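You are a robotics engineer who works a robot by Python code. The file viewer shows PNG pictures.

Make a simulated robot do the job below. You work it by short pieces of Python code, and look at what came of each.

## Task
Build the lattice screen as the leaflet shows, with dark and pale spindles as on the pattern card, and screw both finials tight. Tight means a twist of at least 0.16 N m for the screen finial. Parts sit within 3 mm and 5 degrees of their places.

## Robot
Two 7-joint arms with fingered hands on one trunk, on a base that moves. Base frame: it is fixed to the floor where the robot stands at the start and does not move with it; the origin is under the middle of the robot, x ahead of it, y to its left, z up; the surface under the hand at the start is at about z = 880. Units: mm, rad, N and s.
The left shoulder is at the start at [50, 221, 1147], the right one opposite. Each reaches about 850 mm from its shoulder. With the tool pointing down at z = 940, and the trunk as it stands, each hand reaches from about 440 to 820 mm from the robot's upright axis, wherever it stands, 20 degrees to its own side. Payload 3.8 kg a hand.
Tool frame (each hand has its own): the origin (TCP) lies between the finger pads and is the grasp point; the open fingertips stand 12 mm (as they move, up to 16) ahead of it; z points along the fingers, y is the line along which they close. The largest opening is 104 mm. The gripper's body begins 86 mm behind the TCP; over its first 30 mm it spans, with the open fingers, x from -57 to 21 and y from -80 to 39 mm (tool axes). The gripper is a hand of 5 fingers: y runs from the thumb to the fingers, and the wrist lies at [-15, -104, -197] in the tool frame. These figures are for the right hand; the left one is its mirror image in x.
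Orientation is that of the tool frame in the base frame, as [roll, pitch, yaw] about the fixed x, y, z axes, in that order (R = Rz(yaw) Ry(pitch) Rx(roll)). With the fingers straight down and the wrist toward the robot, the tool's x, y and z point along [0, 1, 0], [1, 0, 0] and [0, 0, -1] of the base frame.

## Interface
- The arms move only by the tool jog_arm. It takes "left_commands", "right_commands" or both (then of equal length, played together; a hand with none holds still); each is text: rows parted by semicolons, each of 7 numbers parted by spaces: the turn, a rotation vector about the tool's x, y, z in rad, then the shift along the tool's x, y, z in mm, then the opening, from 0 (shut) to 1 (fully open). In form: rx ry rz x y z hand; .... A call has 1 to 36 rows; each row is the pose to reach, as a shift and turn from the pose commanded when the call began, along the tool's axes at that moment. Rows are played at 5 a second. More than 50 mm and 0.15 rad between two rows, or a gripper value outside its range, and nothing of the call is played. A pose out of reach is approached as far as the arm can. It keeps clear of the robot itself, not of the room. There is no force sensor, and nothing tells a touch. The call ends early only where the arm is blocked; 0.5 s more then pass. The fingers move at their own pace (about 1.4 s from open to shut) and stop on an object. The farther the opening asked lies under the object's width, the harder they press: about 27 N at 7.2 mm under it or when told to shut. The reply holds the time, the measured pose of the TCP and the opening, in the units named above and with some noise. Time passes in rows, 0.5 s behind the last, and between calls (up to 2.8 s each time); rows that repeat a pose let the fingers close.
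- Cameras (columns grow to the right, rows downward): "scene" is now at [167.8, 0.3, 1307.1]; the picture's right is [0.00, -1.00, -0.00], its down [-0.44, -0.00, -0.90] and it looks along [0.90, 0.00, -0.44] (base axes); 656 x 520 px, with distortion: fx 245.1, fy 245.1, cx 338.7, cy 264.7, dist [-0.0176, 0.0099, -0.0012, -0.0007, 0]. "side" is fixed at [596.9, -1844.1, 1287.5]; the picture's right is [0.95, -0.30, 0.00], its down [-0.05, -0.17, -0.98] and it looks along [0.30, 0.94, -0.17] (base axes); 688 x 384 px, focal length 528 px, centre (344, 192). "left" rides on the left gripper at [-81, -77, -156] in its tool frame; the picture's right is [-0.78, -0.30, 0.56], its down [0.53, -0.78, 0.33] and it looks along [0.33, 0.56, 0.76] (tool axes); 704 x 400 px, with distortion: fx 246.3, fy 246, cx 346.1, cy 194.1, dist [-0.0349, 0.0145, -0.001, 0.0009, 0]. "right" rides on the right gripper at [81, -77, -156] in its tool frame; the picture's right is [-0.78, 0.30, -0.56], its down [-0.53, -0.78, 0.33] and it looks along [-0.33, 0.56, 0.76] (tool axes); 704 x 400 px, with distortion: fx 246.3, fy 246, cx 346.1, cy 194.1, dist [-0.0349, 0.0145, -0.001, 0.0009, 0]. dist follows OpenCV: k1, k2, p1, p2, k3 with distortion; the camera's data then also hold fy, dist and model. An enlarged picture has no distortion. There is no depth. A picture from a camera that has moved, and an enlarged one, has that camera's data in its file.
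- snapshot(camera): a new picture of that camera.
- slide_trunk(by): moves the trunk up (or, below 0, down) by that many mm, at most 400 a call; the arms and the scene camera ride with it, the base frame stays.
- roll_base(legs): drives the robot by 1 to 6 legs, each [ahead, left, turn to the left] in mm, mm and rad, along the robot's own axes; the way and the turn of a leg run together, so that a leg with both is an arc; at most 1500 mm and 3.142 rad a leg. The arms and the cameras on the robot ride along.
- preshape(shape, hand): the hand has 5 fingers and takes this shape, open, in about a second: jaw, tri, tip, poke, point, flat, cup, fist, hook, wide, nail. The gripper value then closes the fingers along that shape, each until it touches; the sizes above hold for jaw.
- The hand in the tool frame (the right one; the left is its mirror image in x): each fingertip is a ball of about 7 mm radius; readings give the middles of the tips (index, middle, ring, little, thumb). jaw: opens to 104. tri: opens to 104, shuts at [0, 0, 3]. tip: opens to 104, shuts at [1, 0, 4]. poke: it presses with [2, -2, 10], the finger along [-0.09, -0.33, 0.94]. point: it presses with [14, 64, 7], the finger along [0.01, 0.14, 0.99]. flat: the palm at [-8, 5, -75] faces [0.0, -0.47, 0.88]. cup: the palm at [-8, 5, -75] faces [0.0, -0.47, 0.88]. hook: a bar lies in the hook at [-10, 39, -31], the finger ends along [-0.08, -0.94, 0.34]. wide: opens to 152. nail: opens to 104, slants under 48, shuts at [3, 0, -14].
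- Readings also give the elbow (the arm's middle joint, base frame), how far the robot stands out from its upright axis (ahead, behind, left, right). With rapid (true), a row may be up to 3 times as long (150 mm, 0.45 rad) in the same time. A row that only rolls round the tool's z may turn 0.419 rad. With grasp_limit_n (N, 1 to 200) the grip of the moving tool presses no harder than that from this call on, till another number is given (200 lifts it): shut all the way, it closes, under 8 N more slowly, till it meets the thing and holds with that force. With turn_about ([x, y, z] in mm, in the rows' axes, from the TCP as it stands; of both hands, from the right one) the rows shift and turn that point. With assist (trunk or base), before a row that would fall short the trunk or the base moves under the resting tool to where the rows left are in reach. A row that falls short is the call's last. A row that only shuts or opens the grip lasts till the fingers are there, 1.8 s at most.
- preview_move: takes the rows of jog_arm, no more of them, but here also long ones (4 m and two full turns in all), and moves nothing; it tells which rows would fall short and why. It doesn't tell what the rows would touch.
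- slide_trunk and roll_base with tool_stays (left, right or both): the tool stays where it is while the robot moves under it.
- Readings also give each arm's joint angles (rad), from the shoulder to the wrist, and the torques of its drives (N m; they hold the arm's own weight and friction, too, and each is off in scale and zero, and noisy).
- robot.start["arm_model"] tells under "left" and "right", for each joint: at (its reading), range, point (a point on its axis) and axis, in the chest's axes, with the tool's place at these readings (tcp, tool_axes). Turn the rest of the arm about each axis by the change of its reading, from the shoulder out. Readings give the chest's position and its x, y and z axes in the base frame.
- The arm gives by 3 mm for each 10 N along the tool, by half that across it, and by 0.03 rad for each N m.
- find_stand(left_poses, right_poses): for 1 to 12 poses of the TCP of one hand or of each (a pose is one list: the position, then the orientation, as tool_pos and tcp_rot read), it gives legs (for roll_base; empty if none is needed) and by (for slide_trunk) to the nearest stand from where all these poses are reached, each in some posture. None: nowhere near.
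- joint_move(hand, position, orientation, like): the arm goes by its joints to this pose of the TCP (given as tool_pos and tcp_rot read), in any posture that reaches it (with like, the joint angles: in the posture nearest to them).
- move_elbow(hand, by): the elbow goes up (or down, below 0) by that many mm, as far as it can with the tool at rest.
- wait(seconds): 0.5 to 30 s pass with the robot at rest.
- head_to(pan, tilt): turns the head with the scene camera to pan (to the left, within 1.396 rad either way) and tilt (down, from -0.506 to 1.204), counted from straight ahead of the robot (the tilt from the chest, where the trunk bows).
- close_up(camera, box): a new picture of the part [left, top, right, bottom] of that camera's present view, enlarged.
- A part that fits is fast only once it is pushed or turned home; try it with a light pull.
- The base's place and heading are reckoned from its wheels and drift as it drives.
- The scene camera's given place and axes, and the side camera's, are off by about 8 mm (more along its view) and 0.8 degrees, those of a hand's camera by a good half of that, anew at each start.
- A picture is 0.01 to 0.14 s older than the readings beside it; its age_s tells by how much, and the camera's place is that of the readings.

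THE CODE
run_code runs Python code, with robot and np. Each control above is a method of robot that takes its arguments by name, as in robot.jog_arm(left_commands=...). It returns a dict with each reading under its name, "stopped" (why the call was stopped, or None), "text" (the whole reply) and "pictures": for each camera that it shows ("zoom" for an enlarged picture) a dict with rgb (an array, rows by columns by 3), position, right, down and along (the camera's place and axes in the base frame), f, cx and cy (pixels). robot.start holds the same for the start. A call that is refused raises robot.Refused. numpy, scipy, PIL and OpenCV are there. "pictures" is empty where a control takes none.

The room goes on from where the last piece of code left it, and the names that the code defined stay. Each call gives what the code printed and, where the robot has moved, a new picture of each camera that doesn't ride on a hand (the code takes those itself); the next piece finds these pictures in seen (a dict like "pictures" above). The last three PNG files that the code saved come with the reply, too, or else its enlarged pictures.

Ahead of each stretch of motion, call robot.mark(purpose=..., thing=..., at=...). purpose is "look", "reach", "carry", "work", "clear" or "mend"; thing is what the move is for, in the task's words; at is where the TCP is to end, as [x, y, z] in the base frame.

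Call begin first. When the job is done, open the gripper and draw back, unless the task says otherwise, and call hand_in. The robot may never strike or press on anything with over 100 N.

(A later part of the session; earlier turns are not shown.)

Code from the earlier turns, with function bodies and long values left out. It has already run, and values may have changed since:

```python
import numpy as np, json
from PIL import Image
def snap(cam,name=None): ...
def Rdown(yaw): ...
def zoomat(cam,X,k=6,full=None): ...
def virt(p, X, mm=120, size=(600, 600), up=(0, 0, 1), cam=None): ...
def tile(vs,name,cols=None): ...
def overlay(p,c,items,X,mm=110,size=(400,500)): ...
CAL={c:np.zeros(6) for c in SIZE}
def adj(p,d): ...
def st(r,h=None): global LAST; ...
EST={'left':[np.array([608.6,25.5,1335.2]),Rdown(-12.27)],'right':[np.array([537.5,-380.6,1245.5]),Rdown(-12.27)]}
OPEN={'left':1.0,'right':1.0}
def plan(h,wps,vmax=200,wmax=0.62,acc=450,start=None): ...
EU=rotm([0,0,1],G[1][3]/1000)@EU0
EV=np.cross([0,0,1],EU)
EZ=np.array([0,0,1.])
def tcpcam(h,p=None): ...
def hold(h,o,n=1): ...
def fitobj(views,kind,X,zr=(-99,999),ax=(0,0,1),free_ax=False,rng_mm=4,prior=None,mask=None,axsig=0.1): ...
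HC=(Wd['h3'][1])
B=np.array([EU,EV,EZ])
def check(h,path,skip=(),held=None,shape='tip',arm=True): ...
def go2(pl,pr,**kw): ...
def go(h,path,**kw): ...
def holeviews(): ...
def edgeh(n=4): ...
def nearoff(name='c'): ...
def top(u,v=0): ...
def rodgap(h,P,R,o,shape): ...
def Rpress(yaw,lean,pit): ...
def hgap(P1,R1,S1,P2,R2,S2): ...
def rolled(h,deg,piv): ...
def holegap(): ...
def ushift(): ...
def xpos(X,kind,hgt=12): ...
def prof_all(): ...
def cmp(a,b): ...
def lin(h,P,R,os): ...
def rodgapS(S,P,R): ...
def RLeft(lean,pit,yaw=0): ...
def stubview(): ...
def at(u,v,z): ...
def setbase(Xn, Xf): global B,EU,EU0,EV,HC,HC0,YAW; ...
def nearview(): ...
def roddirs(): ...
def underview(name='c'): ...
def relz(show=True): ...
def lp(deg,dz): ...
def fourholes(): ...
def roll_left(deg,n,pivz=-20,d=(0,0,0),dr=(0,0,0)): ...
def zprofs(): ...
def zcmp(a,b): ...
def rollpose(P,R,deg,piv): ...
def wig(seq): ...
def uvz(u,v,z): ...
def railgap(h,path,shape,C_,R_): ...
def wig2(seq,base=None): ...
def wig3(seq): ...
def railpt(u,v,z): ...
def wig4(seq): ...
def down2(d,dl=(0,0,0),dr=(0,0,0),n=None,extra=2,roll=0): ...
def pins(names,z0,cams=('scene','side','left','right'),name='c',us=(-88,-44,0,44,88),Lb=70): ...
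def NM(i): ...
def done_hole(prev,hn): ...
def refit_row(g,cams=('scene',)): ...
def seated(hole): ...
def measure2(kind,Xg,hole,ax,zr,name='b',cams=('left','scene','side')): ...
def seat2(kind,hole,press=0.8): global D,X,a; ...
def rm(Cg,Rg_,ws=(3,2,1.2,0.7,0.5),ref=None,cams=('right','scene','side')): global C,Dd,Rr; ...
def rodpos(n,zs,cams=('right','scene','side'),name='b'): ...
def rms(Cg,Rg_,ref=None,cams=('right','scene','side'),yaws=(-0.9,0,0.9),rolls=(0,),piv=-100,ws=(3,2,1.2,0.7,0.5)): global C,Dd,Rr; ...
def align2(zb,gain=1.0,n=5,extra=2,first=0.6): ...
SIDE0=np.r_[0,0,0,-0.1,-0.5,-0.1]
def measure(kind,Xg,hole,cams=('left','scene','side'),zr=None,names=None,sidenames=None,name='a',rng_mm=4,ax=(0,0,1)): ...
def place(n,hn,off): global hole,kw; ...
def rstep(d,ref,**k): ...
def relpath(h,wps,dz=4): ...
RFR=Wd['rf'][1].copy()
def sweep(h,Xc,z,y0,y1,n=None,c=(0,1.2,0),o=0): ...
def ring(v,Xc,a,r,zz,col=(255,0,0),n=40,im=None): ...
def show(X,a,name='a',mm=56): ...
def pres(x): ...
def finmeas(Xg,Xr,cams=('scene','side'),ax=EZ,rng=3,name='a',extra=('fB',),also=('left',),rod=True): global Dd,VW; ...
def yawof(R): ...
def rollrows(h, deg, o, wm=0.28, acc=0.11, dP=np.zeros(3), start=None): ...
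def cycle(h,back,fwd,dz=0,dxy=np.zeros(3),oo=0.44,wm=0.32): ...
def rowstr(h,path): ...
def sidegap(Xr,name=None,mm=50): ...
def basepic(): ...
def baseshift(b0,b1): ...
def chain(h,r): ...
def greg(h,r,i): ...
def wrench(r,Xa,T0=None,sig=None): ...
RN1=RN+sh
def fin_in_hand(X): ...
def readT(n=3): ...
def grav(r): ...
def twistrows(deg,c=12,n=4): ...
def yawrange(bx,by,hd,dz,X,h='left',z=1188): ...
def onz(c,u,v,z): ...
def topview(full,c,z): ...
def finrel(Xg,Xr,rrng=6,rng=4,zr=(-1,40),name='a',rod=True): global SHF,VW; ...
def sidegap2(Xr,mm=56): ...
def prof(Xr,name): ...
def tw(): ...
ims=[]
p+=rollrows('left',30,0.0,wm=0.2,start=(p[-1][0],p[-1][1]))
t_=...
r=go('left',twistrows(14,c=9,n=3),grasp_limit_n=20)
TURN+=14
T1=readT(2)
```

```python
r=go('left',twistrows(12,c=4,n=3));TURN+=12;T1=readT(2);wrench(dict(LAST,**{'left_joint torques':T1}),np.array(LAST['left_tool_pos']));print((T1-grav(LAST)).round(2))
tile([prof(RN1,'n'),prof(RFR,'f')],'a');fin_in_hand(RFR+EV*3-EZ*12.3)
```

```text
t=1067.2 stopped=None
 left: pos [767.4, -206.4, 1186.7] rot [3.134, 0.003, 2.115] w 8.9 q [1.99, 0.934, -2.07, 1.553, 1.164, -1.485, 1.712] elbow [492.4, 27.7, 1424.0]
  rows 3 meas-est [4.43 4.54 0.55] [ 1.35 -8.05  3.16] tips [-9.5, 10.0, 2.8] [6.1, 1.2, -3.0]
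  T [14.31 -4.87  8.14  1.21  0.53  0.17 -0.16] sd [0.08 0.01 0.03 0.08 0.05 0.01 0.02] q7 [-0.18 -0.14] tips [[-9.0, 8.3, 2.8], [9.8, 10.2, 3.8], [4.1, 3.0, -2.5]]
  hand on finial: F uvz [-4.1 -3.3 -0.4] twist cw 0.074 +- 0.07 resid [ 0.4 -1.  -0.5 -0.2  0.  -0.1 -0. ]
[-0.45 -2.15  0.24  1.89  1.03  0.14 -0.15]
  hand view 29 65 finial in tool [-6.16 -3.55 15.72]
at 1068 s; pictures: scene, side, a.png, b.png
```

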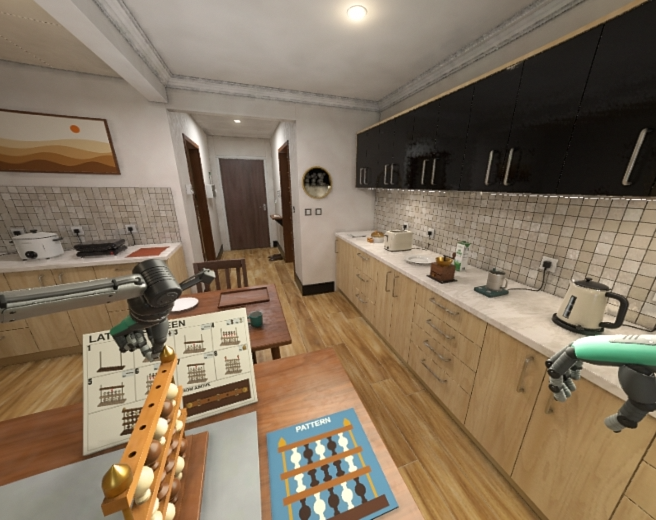

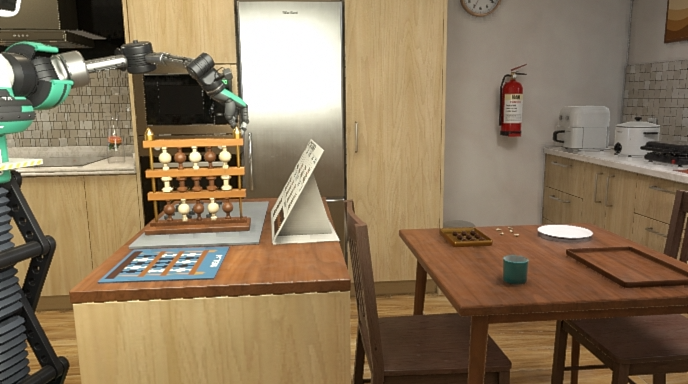

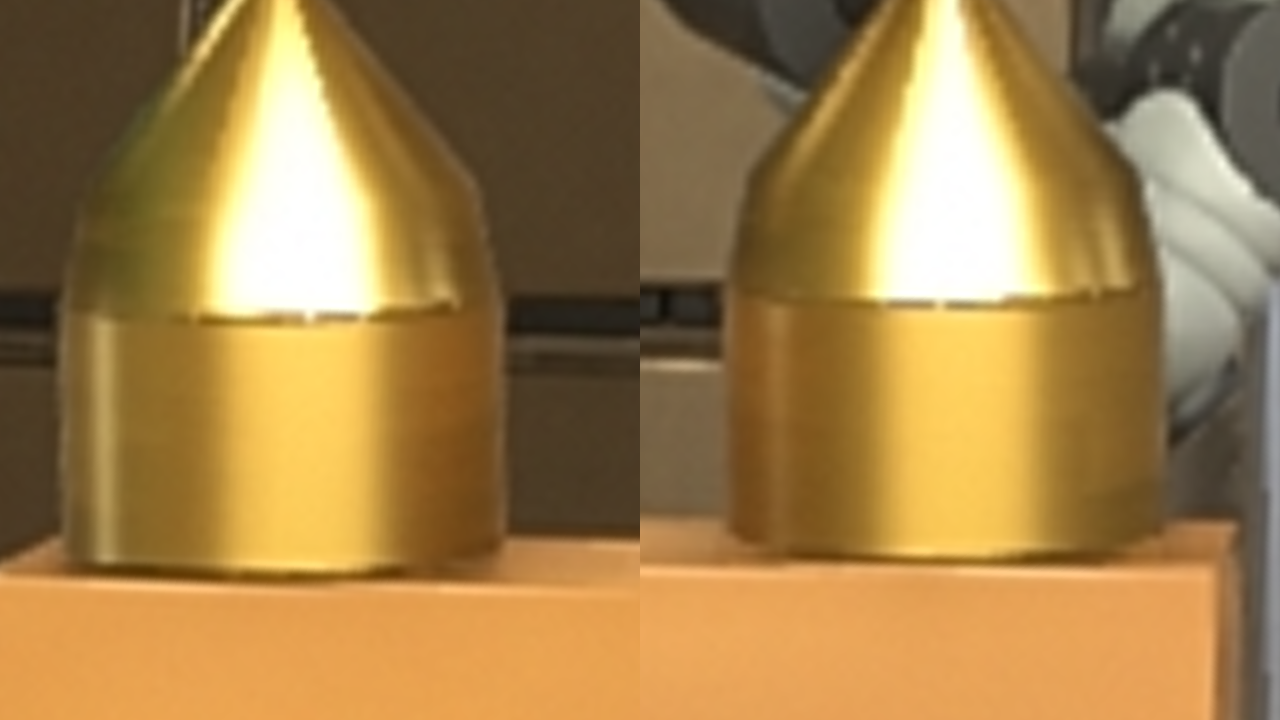

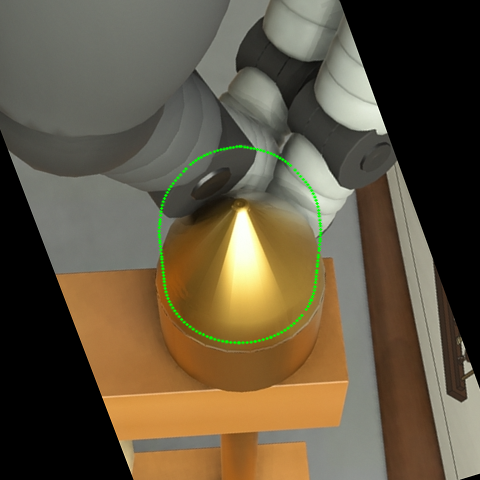

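```python
print(LAST['left_fingertips'],EST['left'][0],yawof(EST['left'][1]))
tile([virt(zoomat(c,RFR-EV*15,k=3 if c=='left' else 6),RFR-EV*10,120,(480,520)) for c in('left','scene','side')],'a')
tile([virt(zoomat('side',HC+EZ*120,k=3),HC+EZ*120,380,(700,700)),virt(zoomat('scene',HC+EZ*150,k=2.2),HC+EZ*130,420,(700,700))],'b')
Image.fromarray(snap('left')['rgb']).save('c.png')
# finial by its tip in scene and side
def tipray(cam,Xg):
    z=zoomat(cam,Xg,k=6);c=adj(z,CAL[cam]+(SIDE0 if cam=='side' else 0));c=dict(c);c['position']=np.array(c['position'])+SHF[cam];return z,c
vw=[tipray(c,RFR-EV*14) for c in('scene','side')];Xk,ak,inf=fitobj(vw,'fin',RFR-EV*14-EZ*11,ax=EZ-EV*0.06,free_ax=True,rng_mm=6,zr=(2,40),axsig=0.03);print(B@(Xk-RFR),np.degrees([ak@EU,ak@EV]),inf['inl'],inf['n'])
```

```text
[[-9.5, 10.0, 2.8], [9.0, 10.3, 3.4], [26.3, -4.5, -66.6], [36.8, -4.9, -70.7], [6.1, 1.2, -3.0]] [ 762.97 -210.94 1186.15] 30.999999999999694
[  0.28  -8.84 -10.35] [-0.93 -2.22] 129 209
at 1068 s; pictures: a.png, b.png, c.png
```

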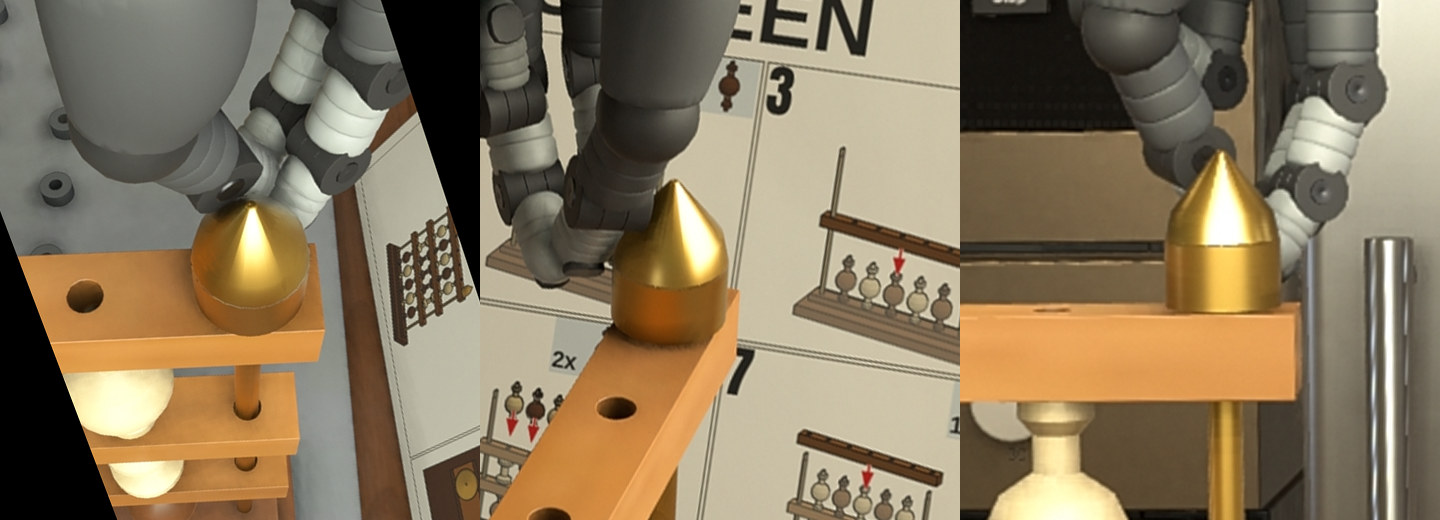

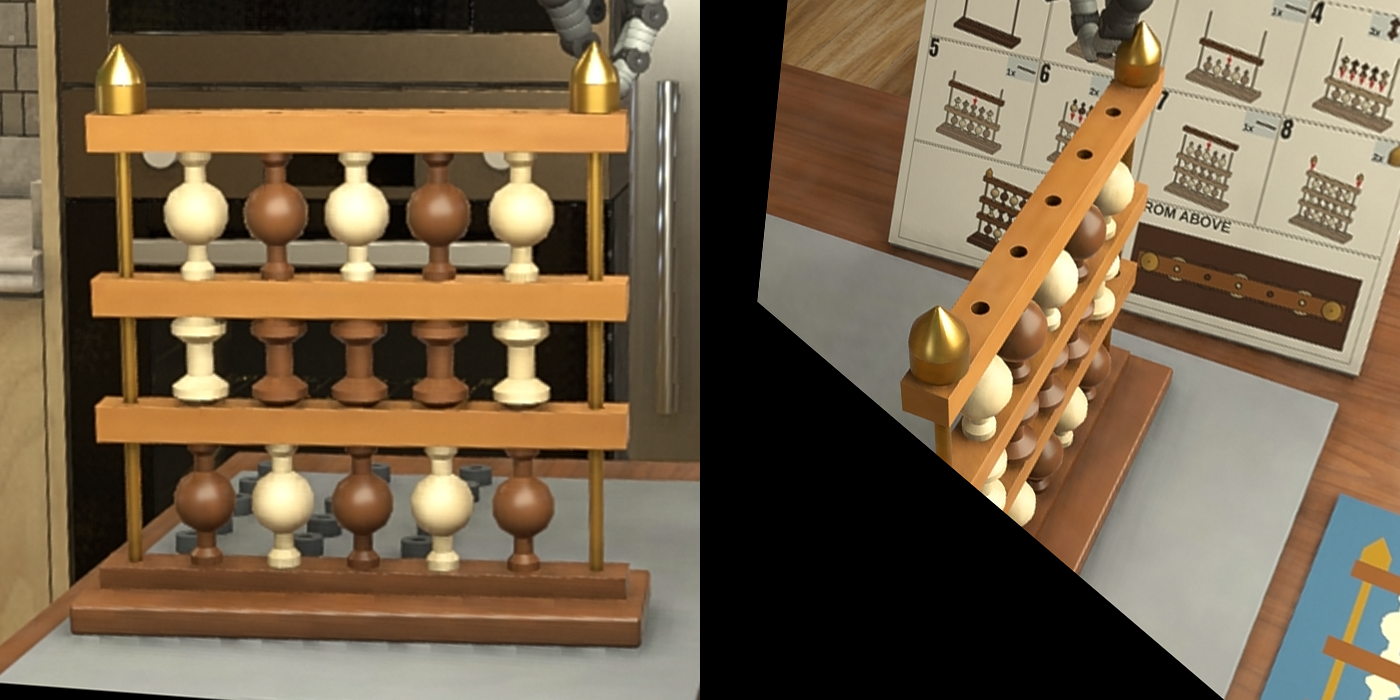

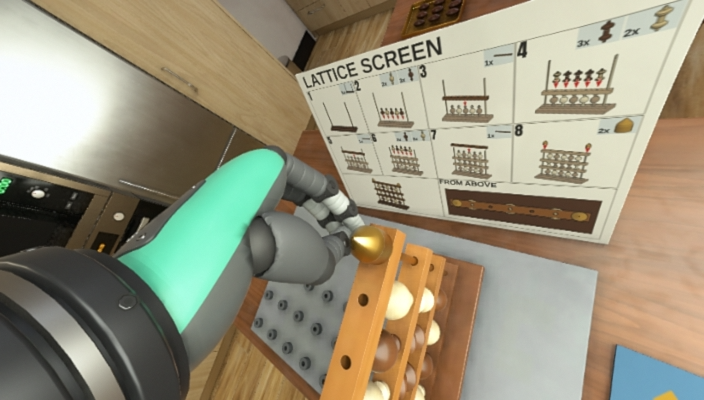

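```python
P,R=EST['left'];dv=EV*21+EU*2
p=[(P+dv*f,R,0.0) for f in(0.1,0.25,0.4,0.52,0.62,0.72,0.85,1.0)]+[(P+dv+EZ*2,R,0.25),(P+dv+EZ*4,R,0.48),(P+dv+EZ*4,R,0.48)]
robot.mark(purpose='mend',thing='second finial',at=[float(x) for x in p[-1][0]])
r=go('left',p);print(r['left_fingertips'])
vw=[tipray(c,RFR) for c in('scene','side')];Xk,ak,inf=fitobj(vw,'fin',RFR+EV*3-EZ*12,free_ax=True,rng_mm=5,zr=(2,40),axsig=0.01);print(B@(Xk-RFR),np.degrees([ak@EU,ak@EV]),inf['inl'],inf['n'])
tile([overlay(z,c,[('fin',Xk,ak)],RFR,110,(480,520)) for z,c in vw],'a');ft=fin_in_hand(np.r_[Xk[:2],RFR[2]-12.3])
```

```text
t=1070.7 stopped=None
 left: pos [770.6, -187.5, 1188.5] rot [3.137, 0.003, 2.112] w 50.3 q [1.997, 0.984, -2.066, 1.564, 1.152, -1.48, 1.672] elbow [487.2, 42.8, 1421.8]
  rows 11 meas-est [ 1.54  3.24 -1.65] [-0.21 -5.48  0.16] tips [-8.9, 30.7, 3.7] [-0.3, -36.8, 2.2]
[[-8.9, 30.7, 3.7], [9.0, 31.4, 3.1], [24.2, -5.9, -57.2], [36.7, -8.8, -62.3], [-0.3, -36.8, 2.2]]
[ -0.49   6.   -12.26] [ 0.06 -3.72] 118 185
  hand view 65 107 finial in tool [-17.33 -13.58  18.69]
at 1071 s; pictures: scene, side, a.png, b.png
```

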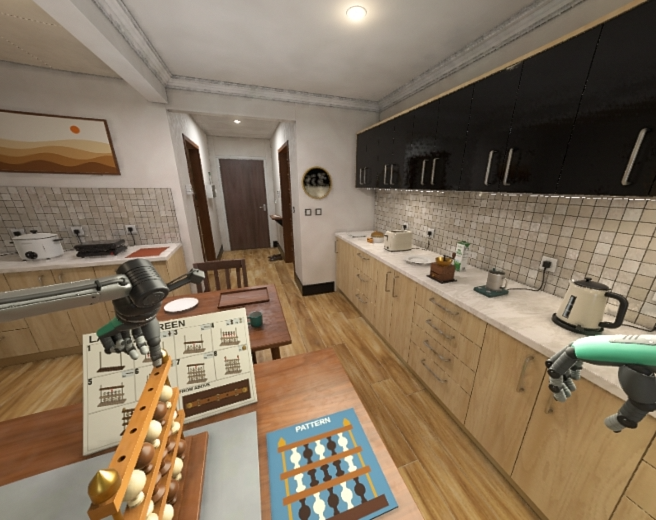

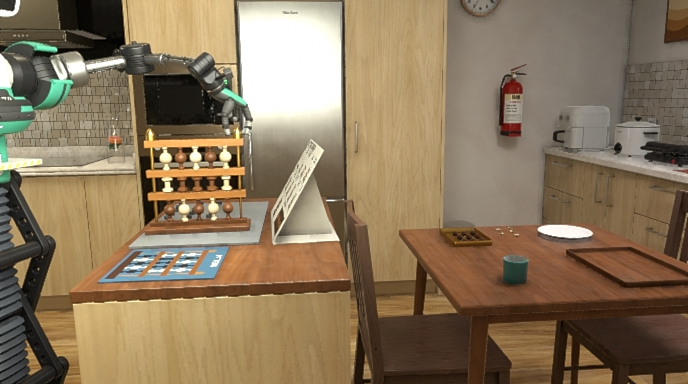

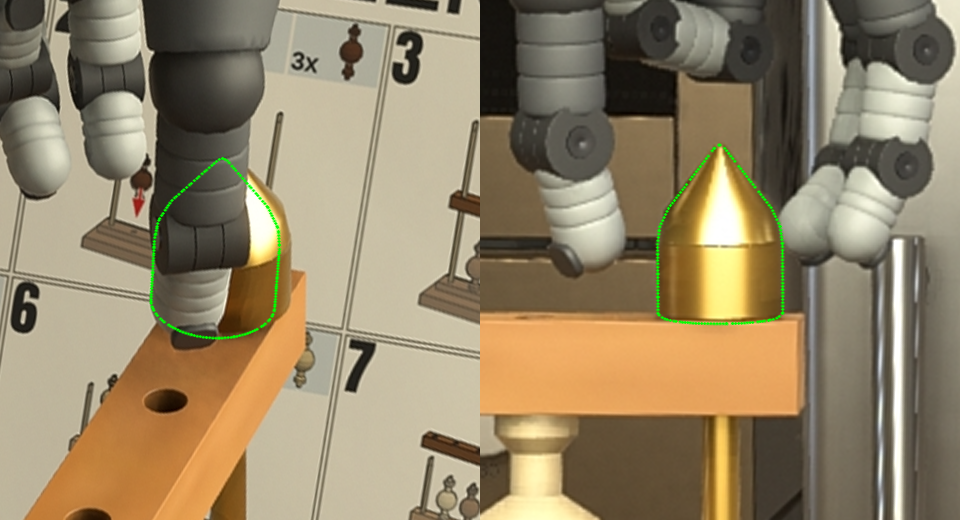

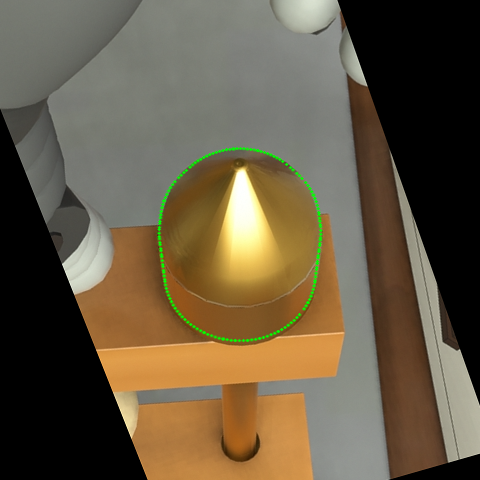

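```python
P,R=EST['left'];Pc,Rc_=tcpcam('left');d=Rc_@ft;d[2]=0;d=d+np.array([0,-0.4,0])-EZ*3.6
fs=[0.2,0.55,0.85,1,1,1,1,1,1,1];fz=[0,0,0,0.1,0.25,0.45,0.65,0.85,1,1];ys=[33,38,45,53,61,69,77,84,89,91]
p=[(P+np.r_[d[:2]*f,d[2]*g],Rdown(y),0.46) for f,g,y in zip(fs,fz,ys)];p+=[p[-1]]
print(robot.preview_move(left_commands=rowstr('left',p))['text'].split('\n')[0])
robot.mark(purpose='mend',thing='second finial',at=[float(x) for x in p[-1][0]])
r=go('left',p);print(r['left_fingertips']);ft=fin_in_hand(np.r_[Xk[:2]-EV[:2]*2,RFR[2]-12.3]);tile([prof(RN1,'n'),prof(RFR,'f')],'a')
```

```text
every row is in reach
t=1073.1 stopped=None
 left: pos [768.0, -210.6, 1185.7] rot [-3.135, -0.002, -3.125] w 46.9 q [1.773, 0.524, -1.951, 0.829, 1.436, -1.948, 2.323] elbow [507.1, -98.0, 1401.4]
  rows 11 meas-est [ 1.6   2.41 -0.85] [-6.63  1.89 -0.85] tips [-8.9, 30.7, 3.7] [0.4, -31.9, 3.6]
[[-8.9, 30.7, 3.7], [9.0, 31.1, 3.5], [24.8, -6.5, -55.4], [36.7, -8.8, -62.3], [0.4, -31.9, 3.6]]
  hand view 70 107 finial in tool [ 0.67  0.88 15.41]
at 1073 s; pictures: scene, side, b.png, a.png
```

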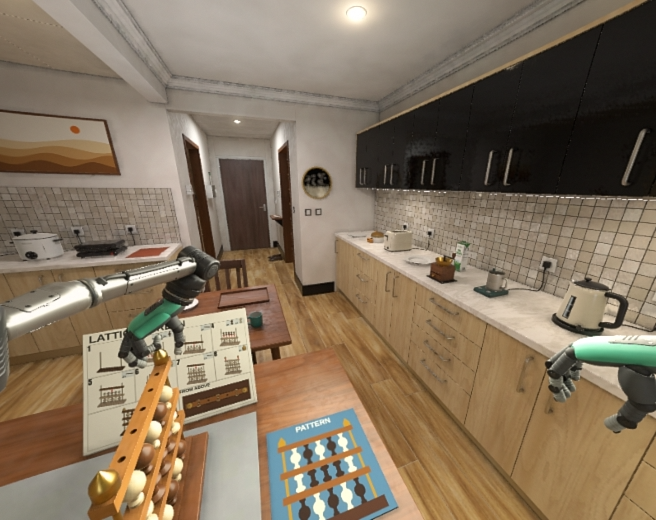

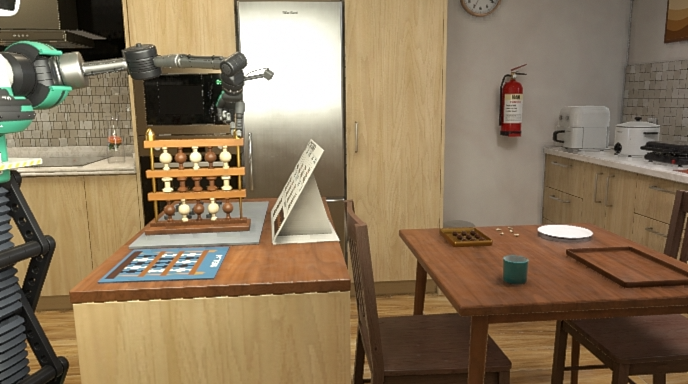

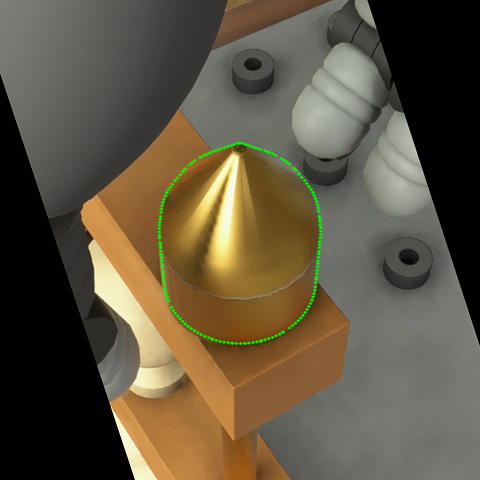

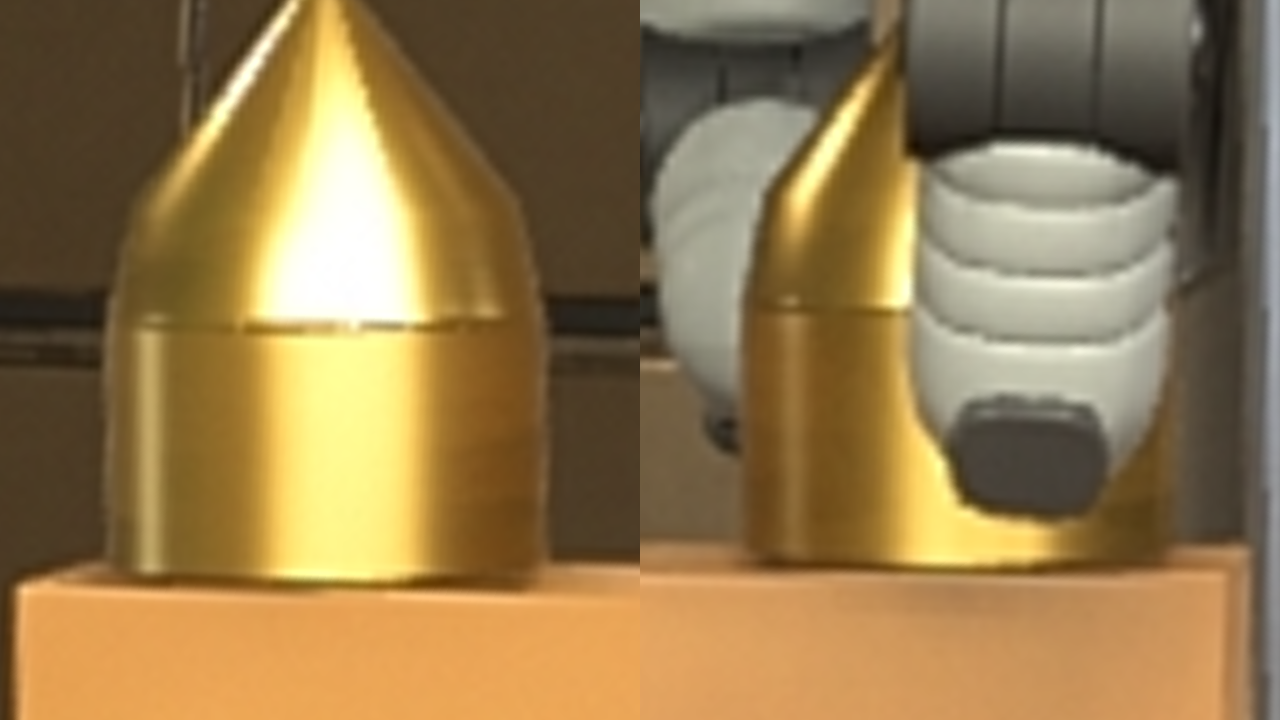

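```python
robot.mark(purpose='work',thing='second finial',at=[float(x) for x in EST['left'][0]])
r=go('left',hold('left',0.0,2),grasp_limit_n=20);TB=readT(2)-grav(LAST);print(TB)
r=go('left',twistrows(17,c=6));T1=readT(2);wrench(dict(LAST,**{'left_joint torques':T1}),np.array(LAST['left_tool_pos']),T0=grav(LAST)+TB);wrench(dict(LAST,**{'left_joint torques':T1}),np.array(LAST['left_tool_pos']))
fin_in_hand(np.r_[Xk[:2]-EV[:2]*2,RFR[2]-12.3]);tile([prof(RN1,'n'),prof(RFR,'f')],'a')
```

```text
t=1075.0 stopped=None
 left: pos [769.2, -210.7, 1184.9] rot [-3.137, -0.001, -3.123] w 19.6 q [1.772, 0.522, -1.953, 0.826, 1.436, -1.95, 2.325] elbow [508.2, -97.2, 1404.0]
  rows 2 meas-est [ 2.8   2.31 -1.65] [-4.61  0.92  1.14] tips [-8.5, 16.4, 4.3] [0.4, -17.7, 3.7]
  T [18.83 -1.02  4.84 -1.46 -0.42 -0.98  0.01] sd [0.05 0.   0.17 0.07 0.   0.05 0.01] q7 [0.01 0.  ] tips [[-8.5, 16.4, 4.3], [9.3, 17.2, 4.2], [0.4, -17.7, 3.7]]
[-0.13 -0.4   0.05 -0.56 -0.31 -0.61  0.02]
t=1077.4 stopped=None
 left: pos [766.5, -210.8, 1185.7] rot [-3.14, -0.002, 2.871] w 17.2 q [1.859, 0.641, -2.018, 1.1, 1.388, -1.838, 2.199] elbow [504.0, -61.4, 1417.1]
  rows 4 meas-est [ 1.86  1.98 -0.85] [-0.99  2.36  8.66] tips [-8.5, 16.4, 4.3] [-5.1, -16.9, 2.8]
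  T [18.93 -1.81  6.19 -1.64 -0.72 -1.   -0.24] sd [0.32 0.2  0.23 0.07 0.01 0.01 0.01] q7 [-0.25 -0.24] tips [[-8.5, 16.4, 4.3], [9.3, 15.0, 3.3], [-4.6, -16.8, 3.0]]
  hand on finial: F uvz [-0.5  0.6  2. ] twist cw 0.317 +- 0.071 resid [ 0.5 -0.3 -0.6 -0.3  0.3  0.1 -0. ]
  hand on finial: F uvz [-1.7  2.1  3.7] twist cw 0.279 +- 0.071 resid [-1.  -2.   0.2 -0.9 -0.5 -0.5 -0. ]
  hand view 61 87 finial in tool [ 0.36  1.78 16.52]
at 1078 s; pictures: scene, side, b.png, a.png
```

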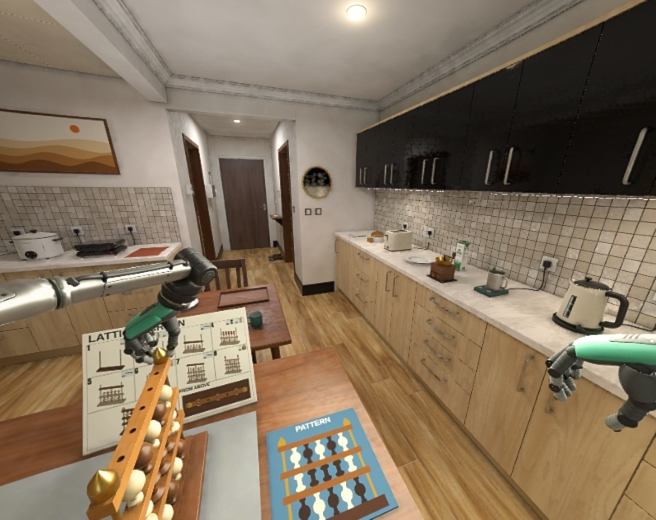

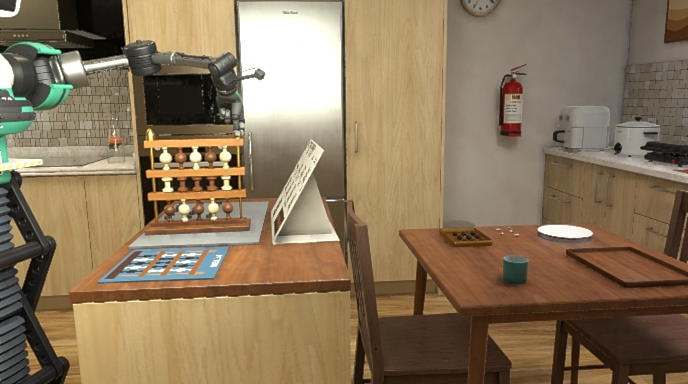

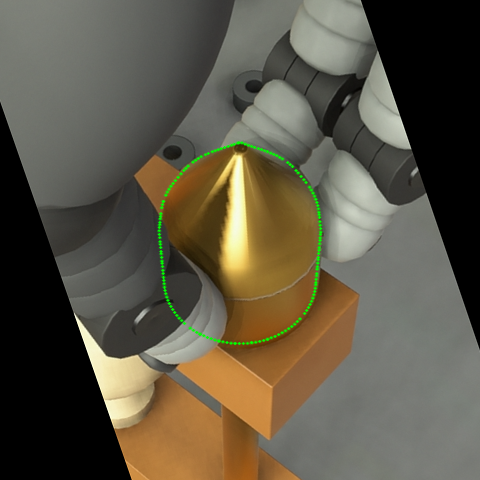

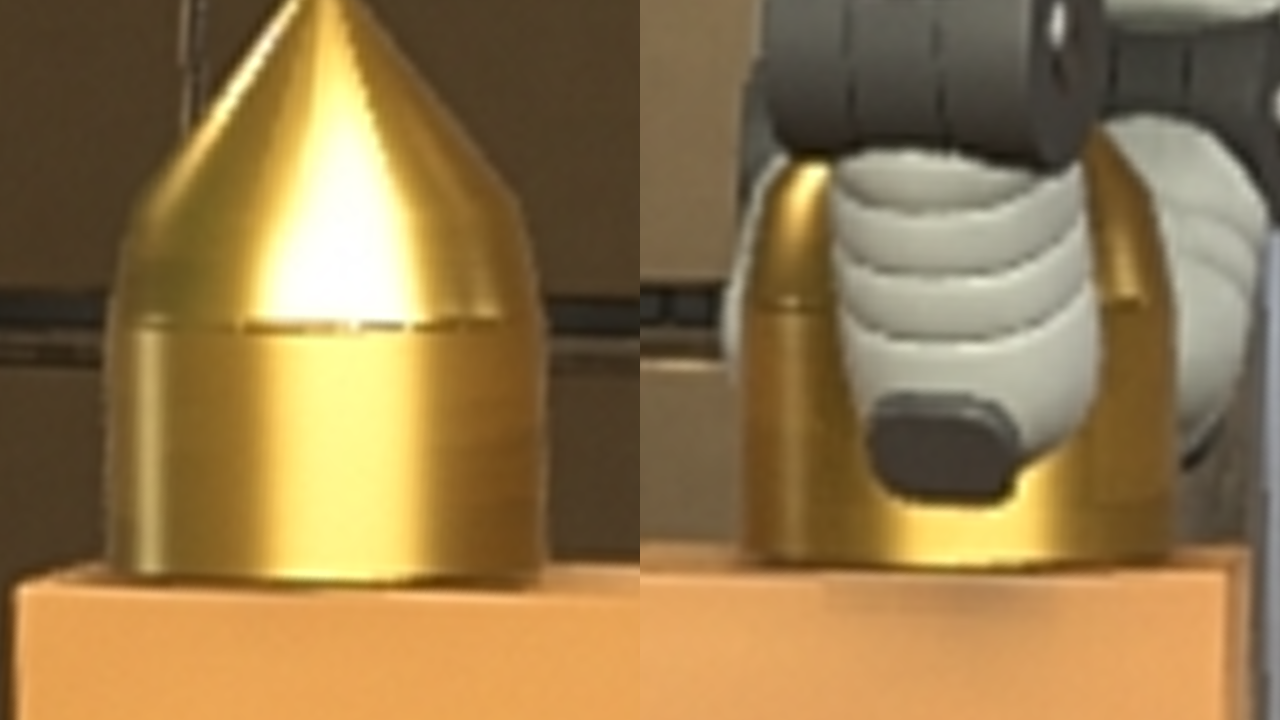

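```python
P,R=EST['left'];p=[(P,R,0.46)];o0=OPEN['left'];OPEN['left']=0.46
PEND=np.array([560,40,1270.])
p+=plan('left',[dict(P=P+EZ*60,r=20,v=130),dict(P=np.array([700,-110,1268.]),R=Rdown(45),r=70,o=0.7),dict(P=PEND,R=Rdown(-10),o=1.0)],vmax=220,wmax=0.66);OPEN['left']=o0
check('left',p,skip=('fA','fB'));t=robot.preview_move(left_commands=rowstr('left',p))['text'].split('\n')[0];print(len(p),t)
if t.startswith('every'):
    pr=[(EST['right'][0],EST['right'][1],o) for o in np.linspace(0.38,1,len(p))]
    robot.mark(purpose='clear',thing='second finial',at=[float(x) for x in PEND])
    r=go2(p,pr)
    z=robot.close_up(camera='side',box=[125,115,275,245])['pictures']['zoom'];Image.fromarray(z['rgb']).save('a.png')
    z=robot.close_up(camera='scene',box=[262,400,402,520])['pictures']['zoom'];Image.fromarray(z['rgb']).save('b.png')
    Image.fromarray(snap('left')['rgb']).save('c.png')
```

```text
clear [('rf', (1.0, 0, 0)), ('B3', (38.3, 0, 10))] joint margin 0.08 ikerr 0.0 rows 17
  boxes {'set rail 2': (14.8, 0, 0)}
17 every row is in reach
t=1083.7 stopped=None
 left: pos [560.4, 41.3, 1270.4] rot [-3.139, -0.002, 1.392] w 98.0 q [2.388, 2.241, -1.656, 2.337, 1.311, -1.731, 0.365] elbow [257.5, 203.6, 1246.0]
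 right: pos [221.6, -756.4, 1231.4] rot [-3.139, 0.006, 1.498] w 99.1 q [0.853, 1.911, -0.763, 2.136, 1.937, -0.915, -0.204] elbow [-197.8, -657.5, 1428.9]
   left meas-est [0.4 1.3 0.4] [ 2.42  2.2  -4.26] torques [0.74, -8.52, 5.74, 1.13, -0.24, 0.84, 0.01]
   right meas-est [ 1.4  1.8 -0.2] [-1.99  0.15  0.  ] torques [7.15, 10.47, 9.99, -1.4, 0.13, 0.79, -0.18]
at 1084 s; pictures: scene, side, a.png, b.png, c.png
```

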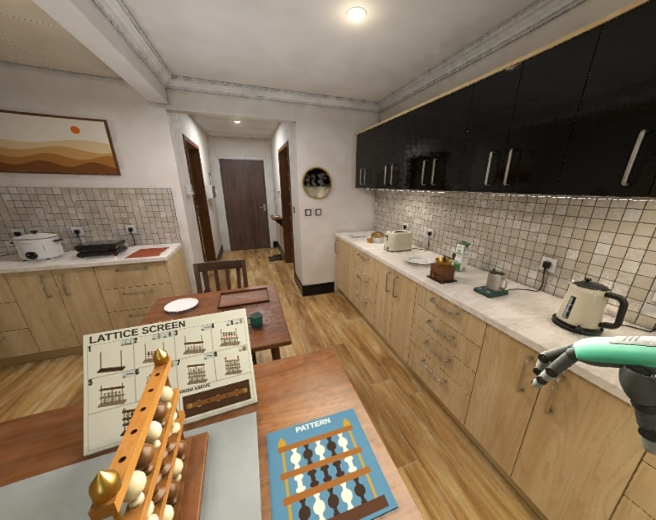

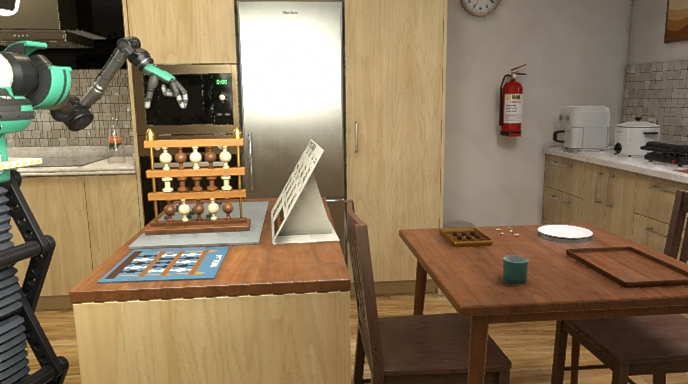

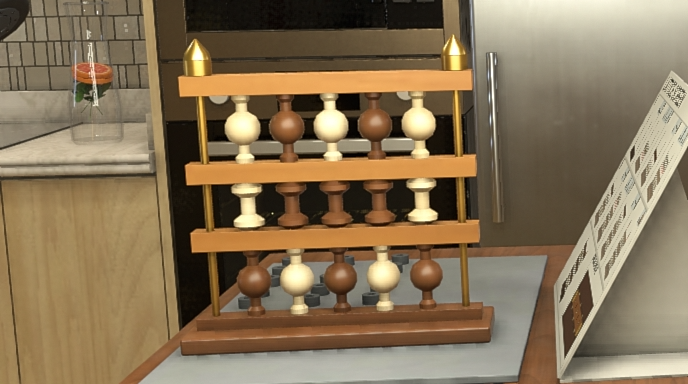

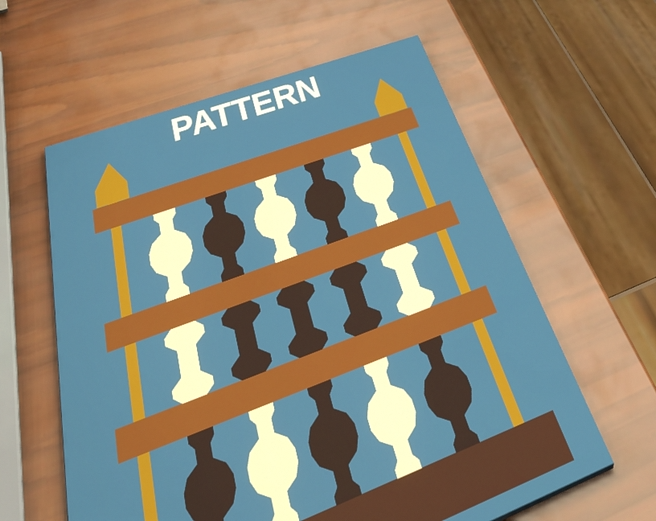

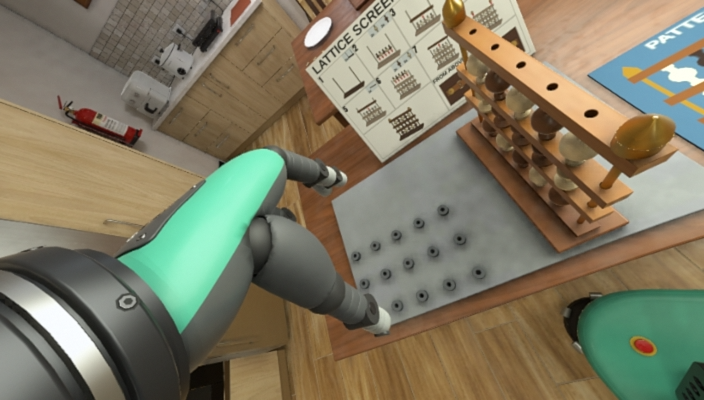

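```python
import scipy.ndimage as nd
Hn=HC+EU*(-0.8)+EV*0.0
for zt in(90,160,250):
    o=[]
    for u_ in(-110,110):
        Xc=Hn+EU*u_-EV*12+EZ*(zt-20);z=zoomat('side',Xc,k=6);c=adj(z,CAL['side']+SIDE0);v=virt(z,Xc,30,(300,300),cam=c);g=v['rgb'].astype(float)[:,135:165,0].mean(1)
        d=nd.gaussian_filter1d(g,3,order=1);y=100+d[100:200].argmin();o.append(round((150-y)/10,1))
    print('rail top',zt,'underside off nominal near/far',o)
for row,(kind,zb) in enumerate((('ball',0),('spool',90),('ball',160))):
    out=[]
    for u_ in(-88,-44,0,44,88):
        X0=Hn+EU*u_+EZ*zb;z=zoomat('side',X0+EZ*30,k=6);c=adj(z,CAL['side']+SIDE0)
        Xs,a_,inf=fitobj([(z,c)],kind,X0,free_ax=True,rng_mm=2,zr=(3,67 if kind=='ball' else 47),prior=lambda x:np.array([(x[:3]-X0)@EV]),axsig=0.1)
        out.append((round(float((Xs-X0)@EU),1),round(float((Xs-X0)[2]),1),round(float(np.degrees(a_@EU)),1)))
    print('row',row+1,'(du,dz,tilt)',out)
tile([prof(RN1,'n'),prof(RFR,'f')],'a')
z=robot.close_up(camera='scene',box=[70,305,270,463])['pictures']['zoom'];Image.fromarray(z['rgb']).save('b.png')
```

```text
rail top 90 underside off nominal near/far [np.float64(-0.4), np.float64(1.2)]
rail top 160 underside off nominal near/far [np.float64(-0.5), np.float64(0.9)]
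rail top 250 underside off nominal near/far [np.float64(-0.2), np.float64(0.6)]
row 1 (du,dz,tilt) [(0.8, -0.2, 0.3), (0.6, 0.2, 0.1), (0.6, 0.3, -0.0), (0.8, 1.0, 0.3), (1.2, 1.0, -0.1)]
row 2 (du,dz,tilt) [(-0.0, -0.2, 0.4), (0.3, 0.1, 0.5), (0.3, 0.4, 0.4), (0.6, 0.7, 0.2), (0.4, 1.2, 0.0)]
row 3 (du,dz,tilt) [(-0.1, -0.2, 0.8), (-0.1, -0.2, 1.0), (0.1, 0.3, 0.9), (0.8, 0.0, -0.6), (0.9, 0.8, 0.3)]
at 1084 s; pictures: a.png, b.png
```

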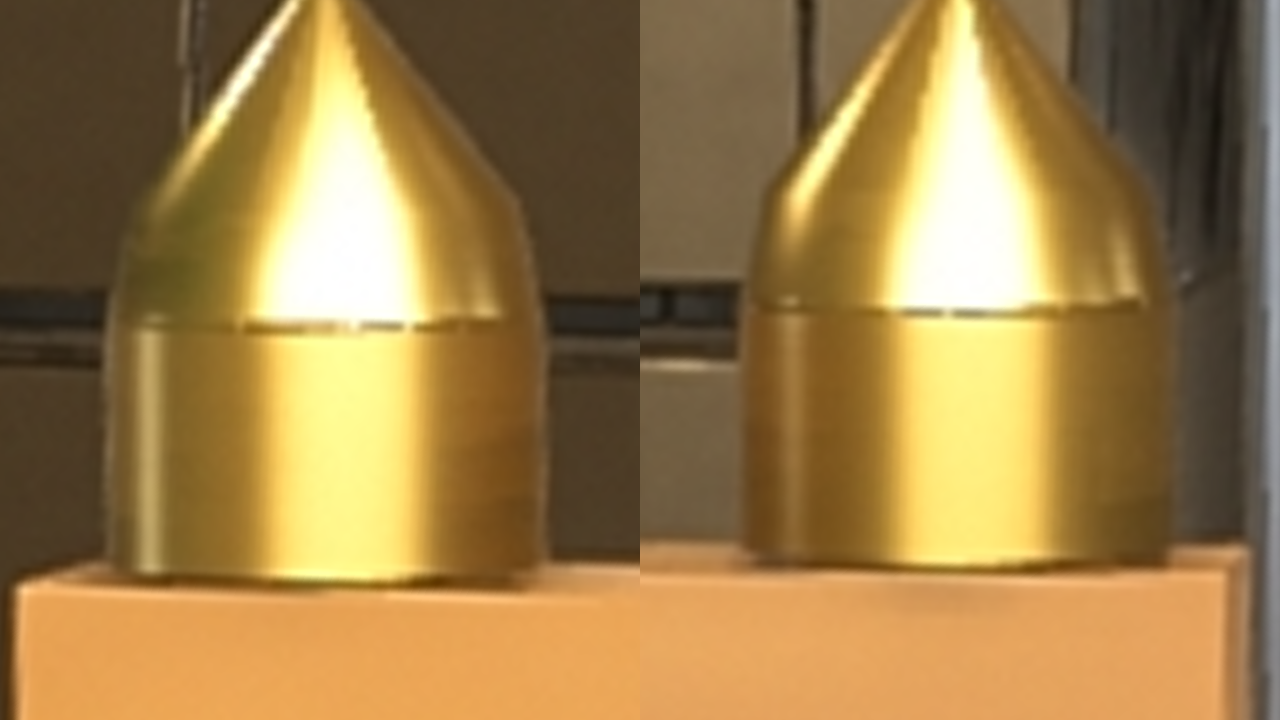

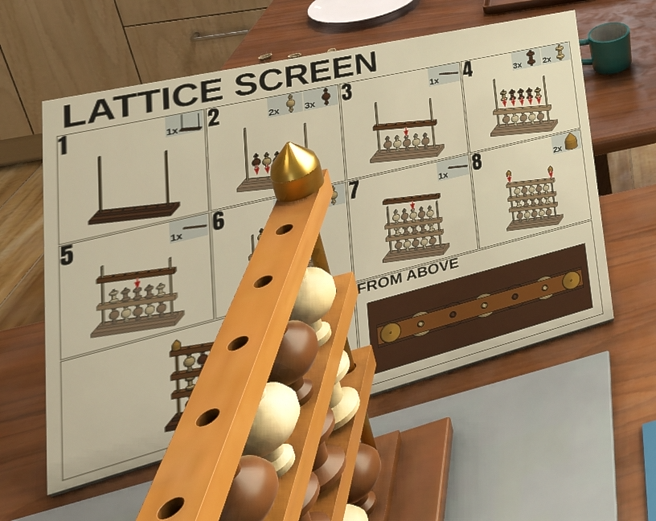

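Request:
hand_in()

```text
Handed in.
```

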